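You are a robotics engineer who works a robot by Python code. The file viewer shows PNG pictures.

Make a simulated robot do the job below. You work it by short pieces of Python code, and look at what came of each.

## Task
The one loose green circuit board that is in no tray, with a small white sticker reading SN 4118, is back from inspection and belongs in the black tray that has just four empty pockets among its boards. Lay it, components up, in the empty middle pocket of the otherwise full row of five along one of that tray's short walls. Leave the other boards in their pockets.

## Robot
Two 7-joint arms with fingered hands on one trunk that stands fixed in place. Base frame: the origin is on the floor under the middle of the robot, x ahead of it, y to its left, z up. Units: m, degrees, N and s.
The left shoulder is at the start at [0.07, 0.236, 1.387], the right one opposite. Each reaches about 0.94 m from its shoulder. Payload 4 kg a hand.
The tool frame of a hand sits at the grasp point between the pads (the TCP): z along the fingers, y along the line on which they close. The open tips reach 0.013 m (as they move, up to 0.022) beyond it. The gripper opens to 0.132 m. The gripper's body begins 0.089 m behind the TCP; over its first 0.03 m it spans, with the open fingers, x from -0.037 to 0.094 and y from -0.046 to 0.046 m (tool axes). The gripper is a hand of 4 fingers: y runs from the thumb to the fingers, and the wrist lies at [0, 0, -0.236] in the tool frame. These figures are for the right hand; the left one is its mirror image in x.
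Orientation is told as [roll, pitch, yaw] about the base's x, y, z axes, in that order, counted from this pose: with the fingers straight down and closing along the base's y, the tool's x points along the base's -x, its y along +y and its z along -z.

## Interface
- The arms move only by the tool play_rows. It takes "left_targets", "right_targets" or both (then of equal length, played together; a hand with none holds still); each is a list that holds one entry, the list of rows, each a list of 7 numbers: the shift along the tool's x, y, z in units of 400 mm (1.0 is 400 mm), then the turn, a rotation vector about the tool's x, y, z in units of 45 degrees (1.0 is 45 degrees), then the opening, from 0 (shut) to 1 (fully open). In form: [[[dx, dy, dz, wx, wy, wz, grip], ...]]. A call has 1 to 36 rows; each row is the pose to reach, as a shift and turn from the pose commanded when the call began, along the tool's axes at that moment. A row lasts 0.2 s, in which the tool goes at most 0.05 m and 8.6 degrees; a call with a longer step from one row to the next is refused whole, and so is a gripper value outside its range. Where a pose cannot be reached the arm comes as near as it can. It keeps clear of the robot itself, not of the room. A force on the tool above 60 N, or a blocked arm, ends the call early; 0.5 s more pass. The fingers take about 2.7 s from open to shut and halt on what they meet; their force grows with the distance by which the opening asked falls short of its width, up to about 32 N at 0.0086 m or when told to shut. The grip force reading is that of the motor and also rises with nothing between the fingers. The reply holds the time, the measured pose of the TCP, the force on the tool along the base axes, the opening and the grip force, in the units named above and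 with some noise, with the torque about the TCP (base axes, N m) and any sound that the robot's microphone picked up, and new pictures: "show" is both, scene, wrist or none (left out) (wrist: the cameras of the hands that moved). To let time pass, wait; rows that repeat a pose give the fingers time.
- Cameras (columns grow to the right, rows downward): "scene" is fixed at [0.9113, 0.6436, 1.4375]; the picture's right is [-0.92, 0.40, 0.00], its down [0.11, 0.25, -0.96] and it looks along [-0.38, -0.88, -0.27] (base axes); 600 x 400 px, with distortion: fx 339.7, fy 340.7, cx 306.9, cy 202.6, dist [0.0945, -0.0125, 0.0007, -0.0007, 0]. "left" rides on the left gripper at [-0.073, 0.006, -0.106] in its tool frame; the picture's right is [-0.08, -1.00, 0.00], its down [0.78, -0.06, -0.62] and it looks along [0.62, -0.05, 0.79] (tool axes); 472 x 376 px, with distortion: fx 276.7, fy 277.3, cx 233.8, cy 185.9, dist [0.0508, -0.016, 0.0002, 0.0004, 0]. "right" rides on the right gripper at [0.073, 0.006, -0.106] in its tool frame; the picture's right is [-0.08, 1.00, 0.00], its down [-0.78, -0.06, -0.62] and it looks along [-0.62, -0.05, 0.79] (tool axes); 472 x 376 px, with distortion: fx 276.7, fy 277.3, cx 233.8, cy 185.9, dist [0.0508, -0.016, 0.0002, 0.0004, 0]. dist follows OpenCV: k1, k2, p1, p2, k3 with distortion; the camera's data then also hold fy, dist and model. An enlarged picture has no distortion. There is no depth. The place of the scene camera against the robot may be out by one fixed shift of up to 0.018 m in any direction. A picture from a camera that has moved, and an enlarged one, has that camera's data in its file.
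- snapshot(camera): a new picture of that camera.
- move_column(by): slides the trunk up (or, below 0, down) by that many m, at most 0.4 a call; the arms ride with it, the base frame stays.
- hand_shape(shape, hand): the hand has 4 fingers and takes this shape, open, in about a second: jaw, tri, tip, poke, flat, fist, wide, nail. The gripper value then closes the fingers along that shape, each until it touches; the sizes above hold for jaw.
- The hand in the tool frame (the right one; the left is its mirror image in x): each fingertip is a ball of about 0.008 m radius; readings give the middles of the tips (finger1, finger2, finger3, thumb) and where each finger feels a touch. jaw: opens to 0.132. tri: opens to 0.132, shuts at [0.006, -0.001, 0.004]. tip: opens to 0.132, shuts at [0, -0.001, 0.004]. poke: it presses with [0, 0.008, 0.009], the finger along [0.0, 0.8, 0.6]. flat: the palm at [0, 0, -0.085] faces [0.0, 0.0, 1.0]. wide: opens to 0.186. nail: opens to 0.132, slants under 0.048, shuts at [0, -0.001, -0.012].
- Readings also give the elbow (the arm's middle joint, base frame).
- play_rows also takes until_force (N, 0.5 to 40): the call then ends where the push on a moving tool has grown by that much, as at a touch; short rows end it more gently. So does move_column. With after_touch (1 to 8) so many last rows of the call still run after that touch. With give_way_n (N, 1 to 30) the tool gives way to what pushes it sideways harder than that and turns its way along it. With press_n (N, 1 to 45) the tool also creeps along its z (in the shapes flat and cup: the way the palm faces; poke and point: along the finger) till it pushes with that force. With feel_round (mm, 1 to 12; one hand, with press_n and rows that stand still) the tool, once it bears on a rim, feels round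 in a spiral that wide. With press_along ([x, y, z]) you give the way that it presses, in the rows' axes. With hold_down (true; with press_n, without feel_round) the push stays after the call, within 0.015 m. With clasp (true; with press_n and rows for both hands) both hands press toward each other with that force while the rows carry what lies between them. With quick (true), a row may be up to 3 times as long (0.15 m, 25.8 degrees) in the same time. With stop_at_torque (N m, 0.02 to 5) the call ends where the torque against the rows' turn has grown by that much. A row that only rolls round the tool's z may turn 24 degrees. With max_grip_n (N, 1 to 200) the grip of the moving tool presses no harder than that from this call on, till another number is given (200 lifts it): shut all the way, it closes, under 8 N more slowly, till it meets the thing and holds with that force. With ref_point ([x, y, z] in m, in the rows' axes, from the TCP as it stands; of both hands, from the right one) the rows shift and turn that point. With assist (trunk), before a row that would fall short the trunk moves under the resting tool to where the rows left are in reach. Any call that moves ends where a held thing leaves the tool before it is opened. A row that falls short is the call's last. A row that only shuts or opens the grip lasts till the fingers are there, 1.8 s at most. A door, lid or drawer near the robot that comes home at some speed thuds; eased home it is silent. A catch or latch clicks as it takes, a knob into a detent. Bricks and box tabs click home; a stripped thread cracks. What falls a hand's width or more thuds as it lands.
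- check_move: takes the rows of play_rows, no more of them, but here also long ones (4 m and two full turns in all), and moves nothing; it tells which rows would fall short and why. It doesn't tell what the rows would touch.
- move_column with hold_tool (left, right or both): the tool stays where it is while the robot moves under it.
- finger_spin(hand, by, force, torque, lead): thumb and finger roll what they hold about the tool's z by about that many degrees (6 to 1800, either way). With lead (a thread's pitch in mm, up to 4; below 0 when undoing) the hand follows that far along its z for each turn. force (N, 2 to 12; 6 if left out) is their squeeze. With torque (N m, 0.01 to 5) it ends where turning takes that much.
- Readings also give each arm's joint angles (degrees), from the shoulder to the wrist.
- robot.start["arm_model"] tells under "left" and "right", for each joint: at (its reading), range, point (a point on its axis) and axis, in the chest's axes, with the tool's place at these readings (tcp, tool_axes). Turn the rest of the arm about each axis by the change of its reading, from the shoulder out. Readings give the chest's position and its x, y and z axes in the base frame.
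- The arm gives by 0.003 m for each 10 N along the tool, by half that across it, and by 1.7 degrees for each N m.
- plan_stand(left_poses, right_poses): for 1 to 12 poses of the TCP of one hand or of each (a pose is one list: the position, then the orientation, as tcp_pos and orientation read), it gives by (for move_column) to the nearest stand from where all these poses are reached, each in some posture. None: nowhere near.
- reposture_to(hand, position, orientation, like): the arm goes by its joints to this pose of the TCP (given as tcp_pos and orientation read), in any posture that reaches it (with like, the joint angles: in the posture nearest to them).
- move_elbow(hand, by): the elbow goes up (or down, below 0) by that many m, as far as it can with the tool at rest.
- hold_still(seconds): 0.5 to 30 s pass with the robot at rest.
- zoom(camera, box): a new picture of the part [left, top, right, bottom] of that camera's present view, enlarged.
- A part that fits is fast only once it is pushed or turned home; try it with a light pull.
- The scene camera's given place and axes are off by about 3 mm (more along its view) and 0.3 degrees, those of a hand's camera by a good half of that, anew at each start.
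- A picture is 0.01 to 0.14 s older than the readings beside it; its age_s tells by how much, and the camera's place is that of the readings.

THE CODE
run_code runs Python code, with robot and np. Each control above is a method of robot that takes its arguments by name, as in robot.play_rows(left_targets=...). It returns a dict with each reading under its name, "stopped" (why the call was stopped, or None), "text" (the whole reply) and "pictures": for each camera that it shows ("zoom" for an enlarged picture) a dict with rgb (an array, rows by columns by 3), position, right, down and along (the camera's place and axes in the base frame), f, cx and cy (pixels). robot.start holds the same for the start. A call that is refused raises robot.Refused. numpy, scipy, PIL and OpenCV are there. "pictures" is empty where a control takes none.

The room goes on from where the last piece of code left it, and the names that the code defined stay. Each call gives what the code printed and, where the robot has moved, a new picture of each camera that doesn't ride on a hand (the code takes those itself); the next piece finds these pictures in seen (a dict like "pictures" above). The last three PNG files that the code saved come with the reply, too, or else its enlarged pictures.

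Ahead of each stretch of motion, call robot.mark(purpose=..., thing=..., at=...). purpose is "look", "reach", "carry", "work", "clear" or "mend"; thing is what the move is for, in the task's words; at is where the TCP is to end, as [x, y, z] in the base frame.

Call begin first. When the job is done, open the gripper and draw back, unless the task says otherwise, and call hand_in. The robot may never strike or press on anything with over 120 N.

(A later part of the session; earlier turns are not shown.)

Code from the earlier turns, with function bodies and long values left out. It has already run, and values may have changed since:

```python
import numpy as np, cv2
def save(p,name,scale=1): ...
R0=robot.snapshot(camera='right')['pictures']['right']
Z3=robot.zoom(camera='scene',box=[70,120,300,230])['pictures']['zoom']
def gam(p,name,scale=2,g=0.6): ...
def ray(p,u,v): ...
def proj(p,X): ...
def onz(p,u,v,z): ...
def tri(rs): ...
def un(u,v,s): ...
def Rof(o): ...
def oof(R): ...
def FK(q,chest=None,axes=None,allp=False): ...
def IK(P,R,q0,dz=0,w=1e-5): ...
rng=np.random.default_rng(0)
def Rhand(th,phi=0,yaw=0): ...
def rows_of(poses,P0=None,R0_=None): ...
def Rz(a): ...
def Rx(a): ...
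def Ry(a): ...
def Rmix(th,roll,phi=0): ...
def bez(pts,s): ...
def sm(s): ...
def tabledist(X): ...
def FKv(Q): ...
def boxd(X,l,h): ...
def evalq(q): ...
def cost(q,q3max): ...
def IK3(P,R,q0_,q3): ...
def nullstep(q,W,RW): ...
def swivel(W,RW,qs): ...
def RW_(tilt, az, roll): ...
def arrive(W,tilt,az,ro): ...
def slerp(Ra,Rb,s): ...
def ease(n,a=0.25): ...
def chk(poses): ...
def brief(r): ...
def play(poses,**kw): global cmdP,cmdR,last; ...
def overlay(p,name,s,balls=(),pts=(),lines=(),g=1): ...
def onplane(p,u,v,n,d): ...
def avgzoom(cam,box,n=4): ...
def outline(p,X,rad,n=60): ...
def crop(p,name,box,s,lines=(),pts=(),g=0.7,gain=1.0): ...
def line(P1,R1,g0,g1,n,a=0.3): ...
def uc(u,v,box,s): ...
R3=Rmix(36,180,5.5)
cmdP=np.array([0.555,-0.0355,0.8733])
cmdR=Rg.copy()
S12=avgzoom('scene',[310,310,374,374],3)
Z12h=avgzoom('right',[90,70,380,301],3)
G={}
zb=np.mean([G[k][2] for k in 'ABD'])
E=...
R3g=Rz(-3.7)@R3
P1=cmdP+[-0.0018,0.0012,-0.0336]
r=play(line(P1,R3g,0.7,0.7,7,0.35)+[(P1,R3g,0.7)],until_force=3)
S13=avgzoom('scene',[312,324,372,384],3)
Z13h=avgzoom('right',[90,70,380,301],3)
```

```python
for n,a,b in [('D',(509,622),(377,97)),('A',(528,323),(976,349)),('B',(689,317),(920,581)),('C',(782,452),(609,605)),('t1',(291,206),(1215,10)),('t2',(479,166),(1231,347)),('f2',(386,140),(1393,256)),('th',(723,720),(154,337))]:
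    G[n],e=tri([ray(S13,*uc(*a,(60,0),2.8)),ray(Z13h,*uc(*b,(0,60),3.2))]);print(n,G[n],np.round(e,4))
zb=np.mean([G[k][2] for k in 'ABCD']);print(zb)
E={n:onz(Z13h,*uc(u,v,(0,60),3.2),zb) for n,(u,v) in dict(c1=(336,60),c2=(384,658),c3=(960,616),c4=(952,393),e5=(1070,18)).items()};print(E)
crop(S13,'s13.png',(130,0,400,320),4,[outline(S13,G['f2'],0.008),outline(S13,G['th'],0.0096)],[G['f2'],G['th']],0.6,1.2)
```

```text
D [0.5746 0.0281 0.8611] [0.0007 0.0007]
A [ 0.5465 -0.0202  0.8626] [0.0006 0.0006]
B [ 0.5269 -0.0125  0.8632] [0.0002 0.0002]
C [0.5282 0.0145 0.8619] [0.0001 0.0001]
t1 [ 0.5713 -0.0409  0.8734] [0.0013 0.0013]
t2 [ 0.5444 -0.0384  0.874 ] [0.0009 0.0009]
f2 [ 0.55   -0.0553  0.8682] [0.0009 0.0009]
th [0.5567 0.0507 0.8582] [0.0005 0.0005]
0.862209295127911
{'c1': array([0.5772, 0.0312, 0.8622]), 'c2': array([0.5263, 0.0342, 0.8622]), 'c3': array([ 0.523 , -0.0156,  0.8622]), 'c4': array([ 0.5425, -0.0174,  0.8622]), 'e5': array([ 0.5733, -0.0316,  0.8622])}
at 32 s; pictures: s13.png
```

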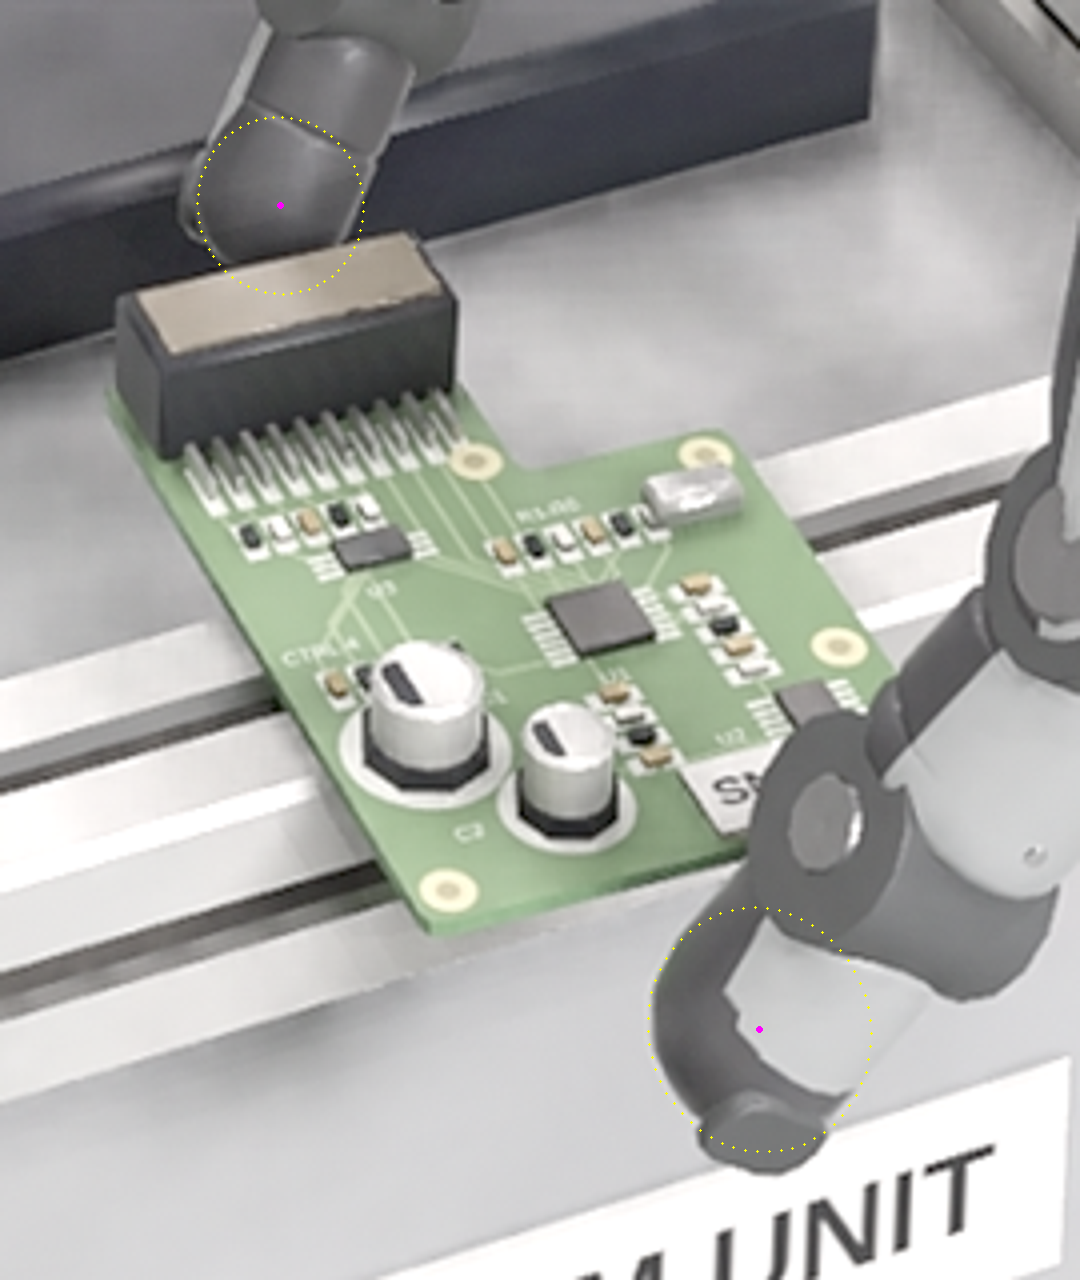

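```python
R3g=Rz(-3.7)@Rmix(36,180,6.7)
P1=cmdP+[0,-0.0007,0.0002]
rows=line(P1,R3g,0.70,0.62,3,0.3)+[(P1,R3g,g) for g in (0.59,0.56,0.53,0.45,0.0,0.0,0.0)]
r=play(rows,max_grip_n=16)
S14=avgzoom('scene',[312,324,372,384],1);Z14h=avgzoom('right',[90,60,380,291],1)
crop(S14,'s14.png',(60,0,540,396),2.8,[],[G[k] for k in 'ABCD'],0.7,1.1)
crop(Z14h,'z14h.png',(0,60,472,330),3.2,[],[],0.8,1.0)
```

```text
stopped None t 34.5
   right_tcp_pos [0.5519, -0.0013, 0.8596]
   right_orientation [8.0, 35.7, -179.2]
   right_wrist_force [0.3, 0.5, -0.2]
   right_mean force [0.02, 0.12, 0.08]
   right_wrist_torque [0.02, 0.01, -0.03]
   right_gripper_width 0.071
   right_grip_force 16.5
   right_shape tip
   right_fingertips [[0.0226, 0.0892, -0.0006], [0.0003, 0.0412, 0.0049], [-0.0234, 0.0844, 0.0017], [0.0, -0.0475, 0.0039]]
   right_touch [None, [0.0001, 0.0362, 0.0047], None, [0.0004, -0.0407, 0.0034]]
   right_joint angles [25.7, 8.1, -72.8, 85.0, 48.3, -77.2, 115.7]
   right_elbow [0.228, -0.2554, 1.0794]
   right joints allow a turn about the tool's z of [80.0, -360.0]
   trunk travel left (down, up) [-0.866, 0.074]
   chest position [0.0025, -0.0001, 1.3858]
   err [-0.0018  0.0002  0.    ] [ 0.2123  0.0198 -0.1923]
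at 35 s; pictures: scene, s14.png, z14h.png
```

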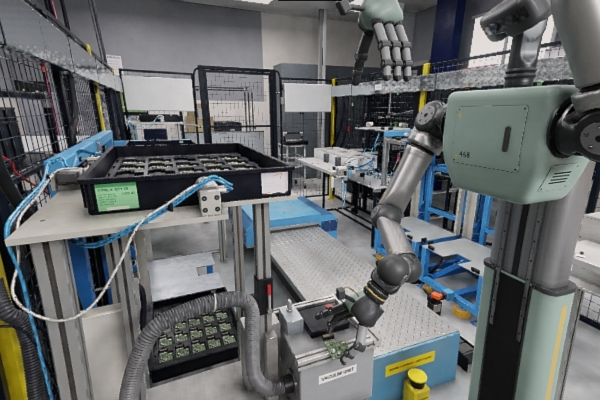

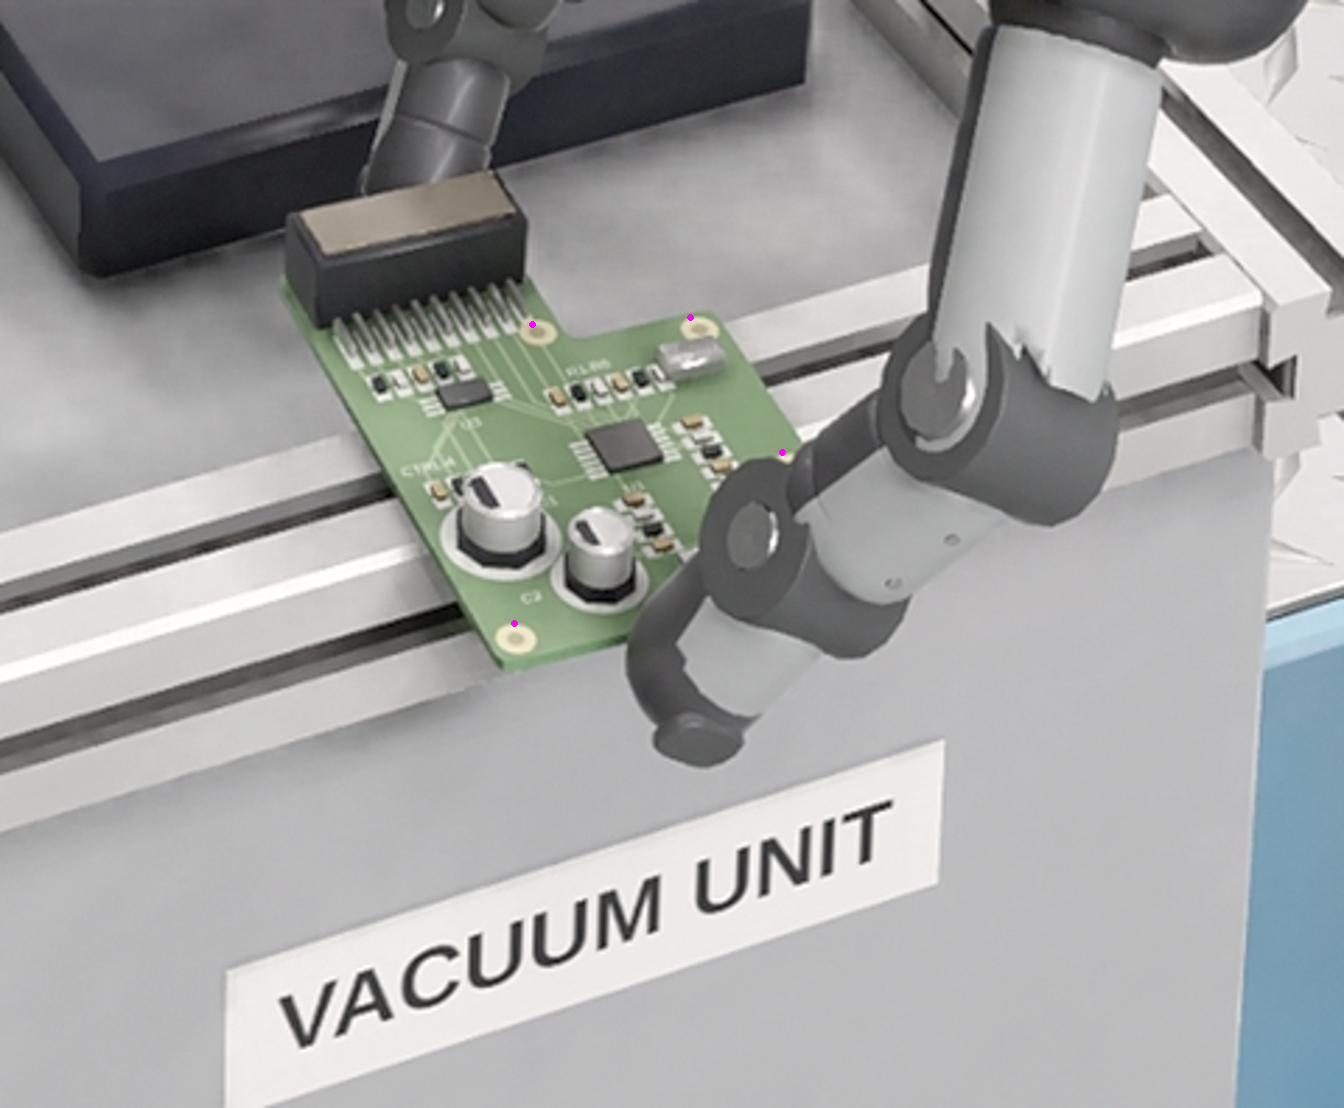

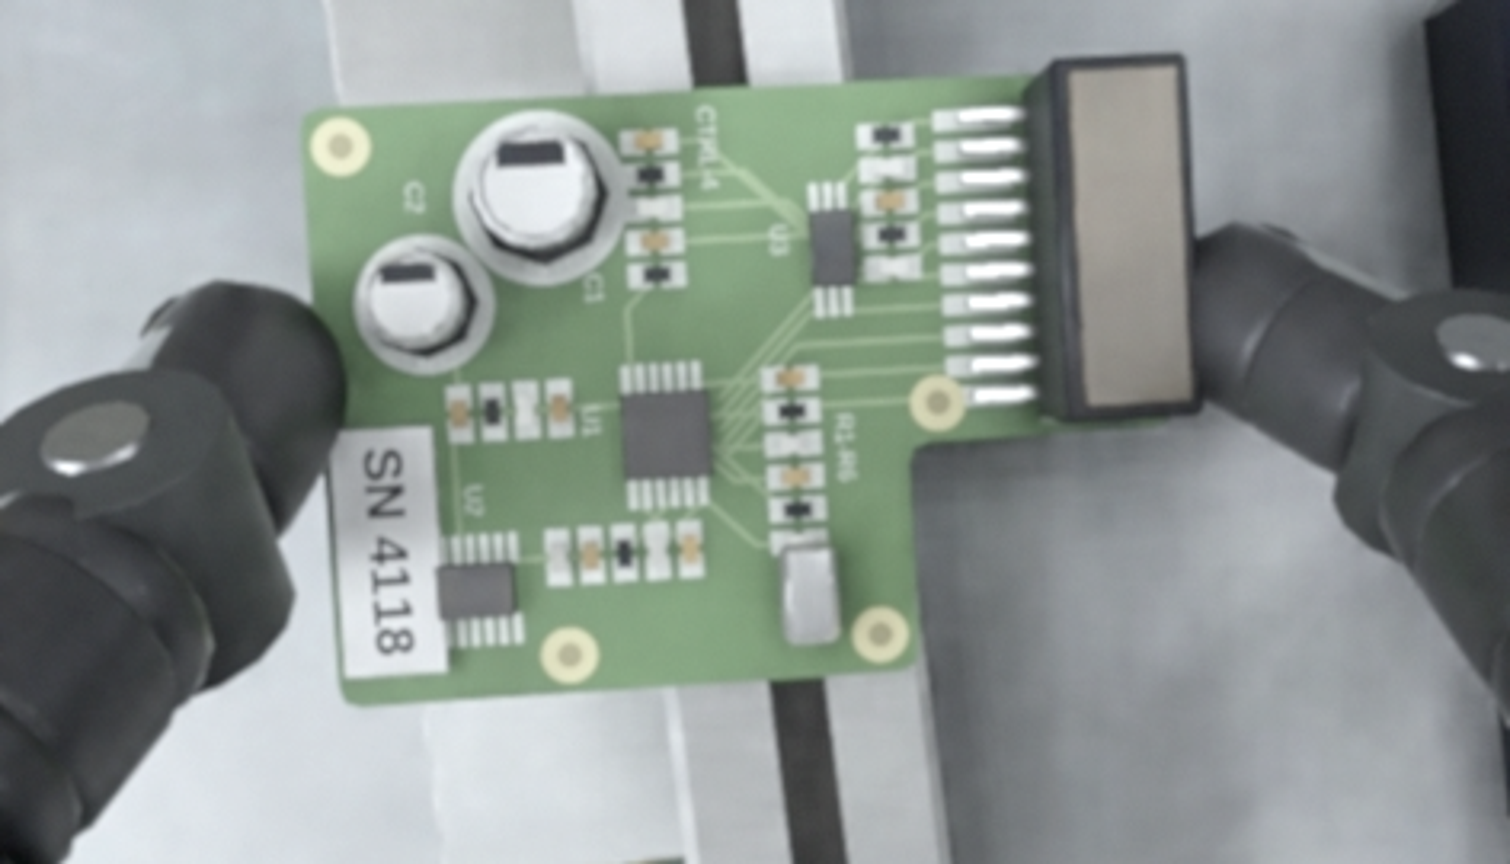

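```python
from scipy.interpolate import CubicSpline, PchipInterpolator
def Rc(th,yaw,phi=6.7): return Rz(yaw)@Rmix(th,180,phi)
def spline(way,n,a=0.2):
    way=np.array(way,float);d=np.r_[0,np.cumsum(np.linalg.norm(np.diff(way[:,:3],axis=0),axis=1))];cs=PchipInterpolator(d/d[-1],way)
    return [(w[:3],Rc(w[3],w[4]),0.0) for w in cs(ease(n,a))]
bpts=np.array([[0.024,0.04,0],[0.024,-0.04,0],[-0.03,0.04,0],[-0.03,-0.04,0]])@Rc(36,0)+[0,0,0.004]
hp=np.vstack([bpts,[[0,0.05,0.012],[0,-0.055,0.012],[0.023,0.1,0.0],[-0.023,0.1,0.0],[0.095,0,-0.11],[-0.07,0,-0.105],[-0.07,0,-0.14]]])
def clear(poses): return min(boxd(P+hp@R.T,[0.607,-1.3,1.2],[1.1,0.1,1.308]).min() for P,R,g in poses)
start=list(cmdP+[0,0,0.0])+[36,-3.7]
res=[]
for k in range(40):
    y1=rng.uniform(-0.55,-0.22);t1=rng.uniform(40,68);yw=rng.uniform(-30,10)
    way=[start,[0.552,-0.02,0.96,36,-3.7],[0.55,y1*0.55,1.15,(36+t1)/2+3,yw/2],[0.555,y1*0.92,1.31,t1,yw],[0.61,y1,1.365,t1,yw],[0.73,(y1-0.49)/2,1.37,(t1+40)/2,yw/2],[0.83,-0.488,1.345,39,0]]
    poses=spline(way,34)
    r=robot.check_move(right_targets=[rows_of(poses)]);t=r['text'].split('\n')[0]
    print(round(y1,2),round(t1),round(yw),round(clear(poses),3),t[:150])
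```

```text
-0.46 46 -9 0.021 right hand would fall short: row 20, 21, 22, 23, 24, 25, 26 (row 20: joint 6 at its end (1 is at the shoulder); short by 0.017 m and 0.0 degrees; anot
-0.28 41 -27 0.011 right hand would fall short: row 14, 15, 16, 17, 18, 19, 20, 21, 22, 23, 24, 25, 26 (row 14: joint 6 at its end (1 is at the shoulder); short by 0.028
-0.39 62 -3 0.021 every row is in reach
-0.34 62 -22 0.018 every row is in reach
-0.37 52 3 0.021 right hand would fall short: row 20, 21, 22, 23, 24 (row 20: joint 6 at its end (1 is at the shoulder); short by 0.018 m and 0.0 degrees; another post
-0.23 63 -7 0.021 every row is in reach
-0.25 43 -7 0.021 right hand would fall short: row 15, 16, 17, 18, 19, 20, 21, 22, 23, 24, 25, 26 (row 15: joint 6 at its end (1 is at the shoulder); short by 0.021 m a
-0.26 58 -6 0.021 every row is in reach
-0.38 42 -25 0.013 right hand would fall short: row 16, 17, 18, 19, 20, 21, 22, 23, 24, 25, 26 (row 16: joint 6 at its end (1 is at the shoulder); short by 0.012 m and 1
-0.3 47 2 0.021 right hand would fall short: row 17, 18, 19, 20, 21, 22, 23, 24, 25, 26 (row 17: joint 6 at its end (1 is at the shoulder); short by 0.006 m and 0.0 d
-0.52 62 -12 0.021 every row is in reach
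-0.28 40 0 0.021 right hand would fall short: row 16, 17, 18, 19, 20, 21, 22, 23, 24, 25, 26, 27 (row 16: joint 6 at its end (1 is at the shoulder); short by 0.033 m a
-0.41 67 -20 0.018 every row is in reach
-0.42 59 -2 0.021 every row is in reach
-0.32 63 7 0.021 every row is in reach
-0.31 54 0 0.021 right hand would fall short: row 20, 21, 22 (row 20: joint 6 at its end (1 is at the shoulder); short by 0.016 m and 0.0 degrees; another posture of t
-0.23 40 1 0.021 right hand would fall short: row 15, 16, 17, 18, 19, 20, 21, 22, 23, 24, 25, 26 (row 15: joint 6 at its end (1 is at the shoulder); short by 0.034 m a
-0.41 59 -21 0.017 every row is in reach
-0.47 62 0 0.021 every row is in reach
-0.33 41 -12 0.018 right hand would fall short: row 16, 17, 18, 19, 20, 21, 22, 23, 24, 25, 26, 27 (row 16: joint 6 at its end (1 is at the shoulder); short by 0.021 m a
-0.46 42 -22 0.014 right hand would fall short: row 18, 19, 20, 21, 22, 23, 24, 25, 26, 27 (row 18: joint 6 at its end (1 is at the shoulder); short by 0.022 m and 1.0 d
-0.34 49 4 0.021 right hand would fall short: row 19, 20, 21, 22, 23, 24, 25 (row 19: joint 6 at its end (1 is at the shoulder); short by 0.023 m and 0.0 degrees; anot
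-0.31 46 5 0.021 right hand would fall short: row 18, 19, 20, 21, 22, 23, 24, 25, 26 (row 18: joint 6 at its end (1 is at the shoulder); short by 0.031 m and 1.0 degre
-0.53 50 -7 0.021 right hand would fall short: row 22, 23 (row 22: joint 6 at its end (1 is at the shoulder); short by 0.014 m and 0.0 degrees; another posture of the a
-0.36 43 -1 0.021 right hand would fall short: row 17, 18, 19, 20, 21, 22, 23, 24, 25, 26, 27 (row 17: joint 6 at its end (1 is at the shoulder); short by 0.009 m and 0
-0.24 60 -6 0.021 every row is in reach
-0.46 50 -29 0.012 right hand would fall short: row 20, 21, 22, 23, 24 (row 20: joint 6 at its end (1 is at the shoulder); short by 0.02 m and 1.0 degrees; another postu
-0.46 56 -9 0.021 every row is in reach
-0.51 50 -8 0.021 right hand would fall short: row 22, 23, 24 (row 22: joint 6 at its end (1 is at the shoulder); short by 0.025 m and 0.0 degrees; another posture of t
-0.38 44 3 0.021 right hand would fall short: row 18, 19, 20, 21, 22, 23, 24, 25, 26, 27 (row 18: joint 6 at its end (1 is at the shoulder); short by 0.018 m and 0.0 d
-0.27 64 -4 0.021 right hand would fall short: row 18, 19 (row 18: joint 4, 5 at its end (1 is at the shoulder); short by 0.021 m and 1.0 degrees; another posture of th
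-0.3 62 -10 0.021 every row is in reach
-0.5 51 -3 0.021 right hand would fall short: row 21, 22, 23, 24 (row 21: joint 6 at its end (1 is at the shoulder); short by 0.007 m and 0.0 degrees; another posture 
-0.31 43 -25 0.012 right hand would fall short: row 15, 16, 17, 18, 19, 20, 21, 22, 23, 24, 25, 26 (row 15: joint 6 at its end (1 is at the shoulder); short by 0.034 m a
-0.44 68 -24 0.016 every row is in reach
-0.54 46 0 0.021 right hand would fall short: row 20, 21, 22, 23, 24, 25, 26 (row 20: joint 6 at its end (1 is at the shoulder); short by 0.032 m and 0.0 degrees; anot
-0.24 41 -27 0.011 right hand would fall short: row 13, 14, 15, 16, 17, 18, 19, 20, 21, 22, 23, 24, 25, 26 (row 13: joint 6 at its end (1 is at the shoulder); short by 0
-0.3 52 -24 0.014 right hand would fall short: row 16, 17, 18, 19, 20, 21, 22, 23, 24 (row 16: joint 6 at its end (1 is at the shoulder); short by 0.023 m and 2.0 degre
-0.28 43 -12 0.019 right hand would fall short: row 15, 16, 17, 18, 19, 20, 21, 22, 23, 24, 25, 26 (row 15: joint 6 at its end (1 is at the shoulder); short by 0.009 m a
-0.47 64 -12 0.021 every row is in reach
at 35 s; pictures: scene
```

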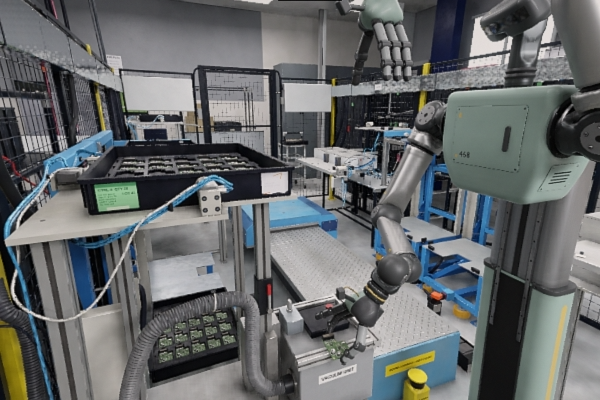

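```python
robot.mark(purpose='carry',thing='circuit board SN 4118',at=[0.84,-0.492,1.29])
r=play(line(cmdP+[-0.002,0,0.022],R3g,0,0,5,0.4))
S15=avgzoom('scene',[312,316,372,376],1);Z15h=avgzoom('right',[90,60,380,291],1)
crop(S15,'s15.png',(60,0,540,396),2.8,[],[],0.7,1.1)
crop(Z15h,'z15h.png',(0,60,472,330),3.2,[],[],0.8,1.0)
for n,(u,v) in dict(e1=(330,305),e2=(600,288),clamp=(460,290),clamp2=(720,273),t2=(100,285)).items(): print(n,onz(R0,*un(u,v,2),1.235),onz(R0,*un(u,v,2),1.26))
print(onz(Z3,*un(1192,505,2),1.235),onz(Z3,*un(1192,505,2),1.245))
```

```text
stopped None t 35.8
   right_tcp_pos [0.5495, -0.0009, 0.8827]
   right_orientation [8.3, 35.5, -178.9]
   right_wrist_force [0.2, 0.2, -0.2]
   right_wrist_torque [0.03, -0.02, 0.01]
   right_gripper_width 0.071
   right_grip_force 15.7
   right_shape tip
   right_fingertips [[0.0226, 0.0892, -0.0006], [0.0003, 0.0412, 0.0049], [-0.0225, 0.0834, 0.0017], [0.0, -0.0475, 0.0039]]
   right_touch [None, [-0.0001, 0.0362, 0.0051], None, [0.0011, -0.0412, 0.004]]
   right_joint angles [29.0, 9.4, -76.2, 88.2, 51.5, -82.1, 114.8]
   right_elbow [0.2448, -0.2631, 1.0879]
   right joints allow a turn about the tool's z of [90.0, -360.0]
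   trunk travel left (down, up) [-0.866, 0.074]
   chest position [0.0028, 0.0, 1.3858]
   err [-0.0022  0.0006  0.0011] [-0.0352  0.2156 -0.0674]
e1 [ 0.6293 -0.5334  1.235 ] [ 0.6148 -0.5251  1.26  ]
e2 [ 0.6306 -0.3416  1.235 ] [ 0.616  -0.3472  1.26  ]
clamp [ 0.6243 -0.4395  1.235 ] [ 0.6102 -0.438   1.26  ]
clamp2 [ 0.6257 -0.2612  1.235 ] [ 0.6115 -0.2727  1.26  ]
t2 [ 0.6021 -0.6863  1.235 ] [ 0.5896 -0.6669  1.26  ]
[ 0.614  -0.0943  1.235 ] [ 0.6286 -0.0578  1.245 ]
at 36 s; pictures: scene, s15.png, z15h.png
```

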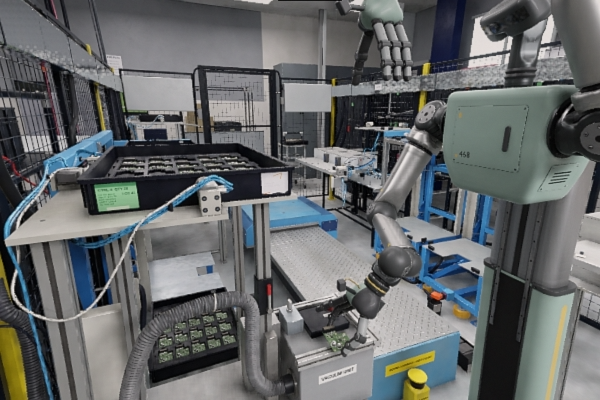

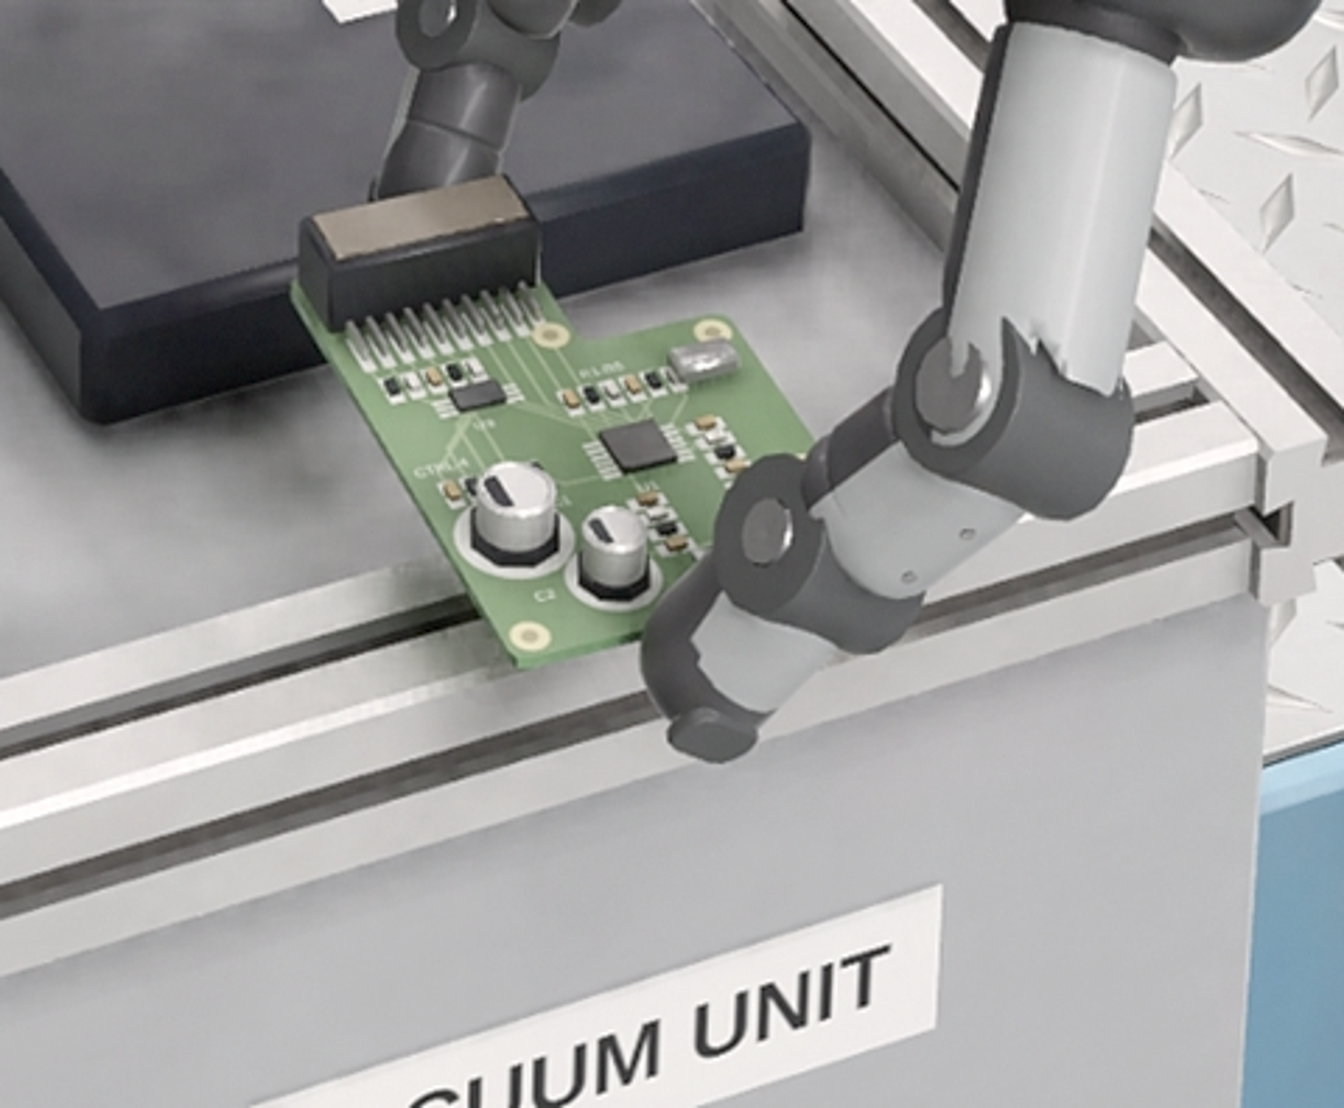

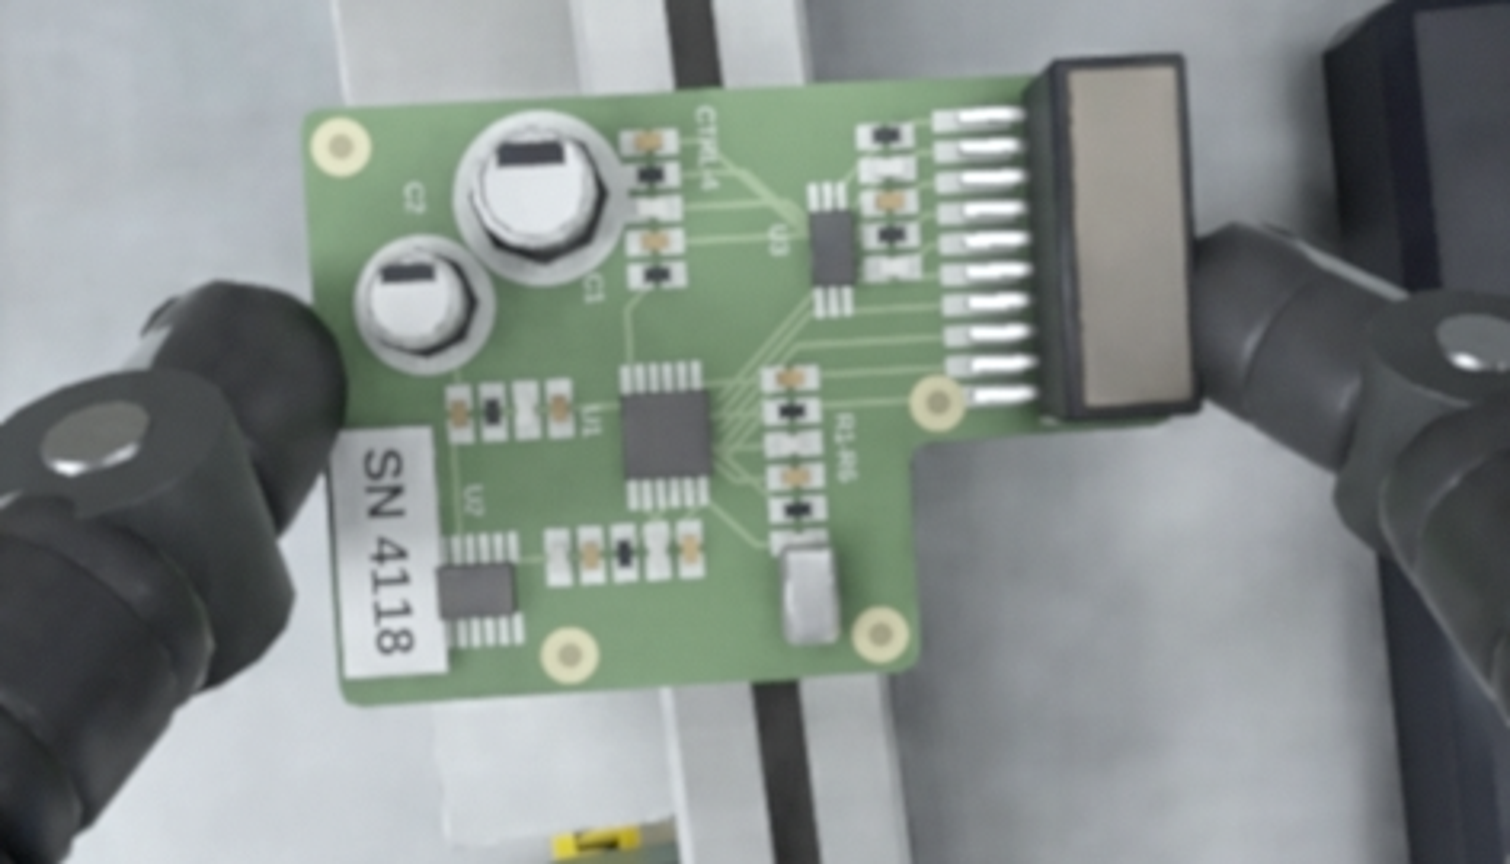

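```python
y1,t1,yw=-0.42,61,-8
way=[list(cmdP)+[36,-3.7],[0.549,-0.03,0.975,37,-3.7],[0.546,y1*0.55,1.15,51,-5],[0.550,y1*0.92,1.31,t1,yw],[0.605,y1,1.368,t1,yw],[0.70,-0.46,1.372,51,-4],[0.775,-0.48,1.345,41,0]]
poses=spline(way,32,0.22)
print(clear(poses));chk(poses)
ok='every row is in reach' in robot.check_move(right_targets=[rows_of(poses)])['text']
if ok:
    r=play(poses)
    R16=robot.snapshot(camera='right')['pictures']['right'];gam(R16,'r16.png',2.6,0.7)
    S16=avgzoom('scene',[140,105,260,185],1);gam(S16,'s16.png',2.2,0.65)
```

```text
0.021588444611503332
max step 0.0382 4.14
every row is in reach
right fingertips at the last pose, as now bent (base frame): [[0.789, -0.566, 1.372], [0.775, -0.52, 1.347], [0.756, -0.564, 1.339], [0.775, -0.432, 1.337]]
stopped None t 43.1
   right_tcp_pos [0.7715, -0.4799, 1.3465]
   right_orientation [9.0, 40.7, -174.2]
   right_wrist_force [0.0, 0.4, -0.2]
   right_wrist_torque [0.0, -0.01, -0.02]
   right_gripper_width 0.0706
   right_grip_force 15.9
   right_shape tip
   right_fingertips [[0.0226, 0.0892, -0.0006], [0.0003, 0.0412, 0.0049], [-0.0225, 0.0834, 0.0017], [-0.0007, -0.0469, 0.0044]]
   right_touch [None, [0.0, 0.0367, 0.0042], None, [0.0001, -0.0409, 0.0045]]
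   right_joint angles [69.8, 16.7, 2.9, 67.2, 52.4, -100.1, 23.0]
   right_elbow [0.3943, -0.3345, 1.3009]
   right joints allow a turn about the tool's z of [180.0, -310.0]
   trunk travel left (down, up) [-0.866, 0.074]
   chest position [0.0052, -0.0029, 1.3852]
   err [-0.0035  0.0001  0.0015] [-0.1113 -0.0508 -0.0907]
at 43 s; pictures: scene, r16.png, s16.png
```

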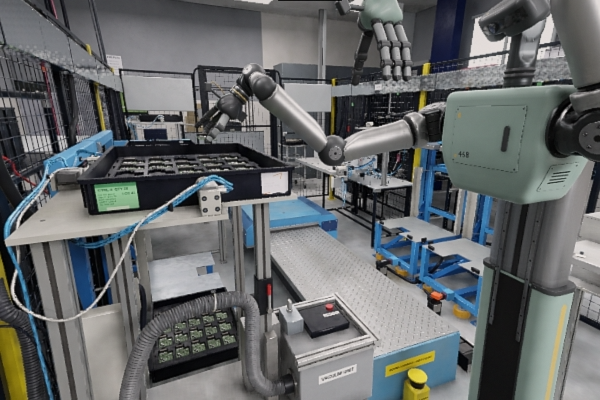

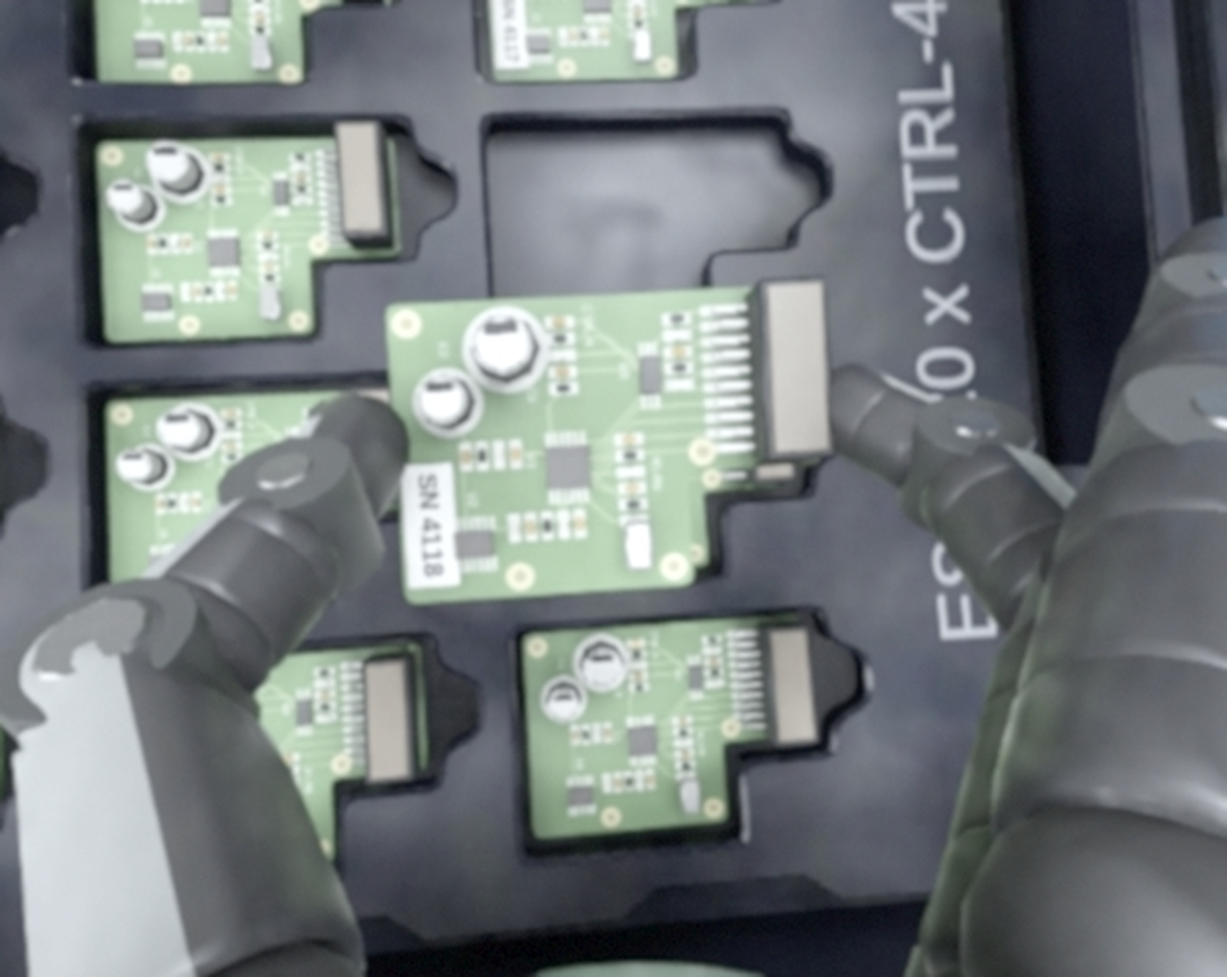

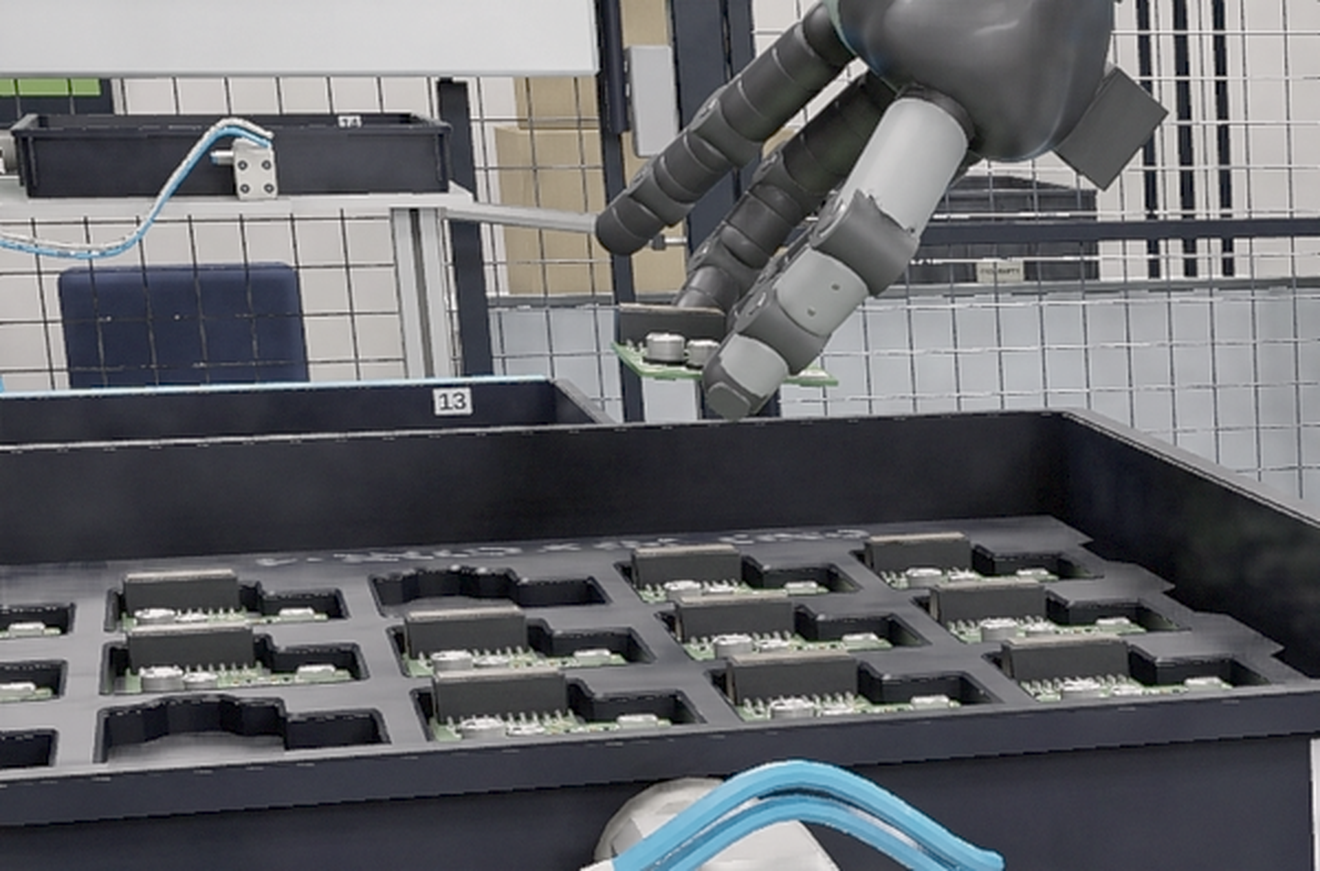

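```python
H1=avgzoom('right',[170,25,340,160],3);H2=avgzoom('right',[135,95,335,254],3)
S17=avgzoom('scene',[165,125,225,170],4)
crop(H1,'h1.png',(0,0,472,376),3,[],[],0.6,1.15)
crop(H2,'h2.png',(0,0,472,376),3,[],[],1,1)
crop(S17,'s17.png',(60,20,520,340),3.2,[],[],0.6,1.15)
```

```text
at 43 s; pictures: h1.png, h2.png, s17.png
```

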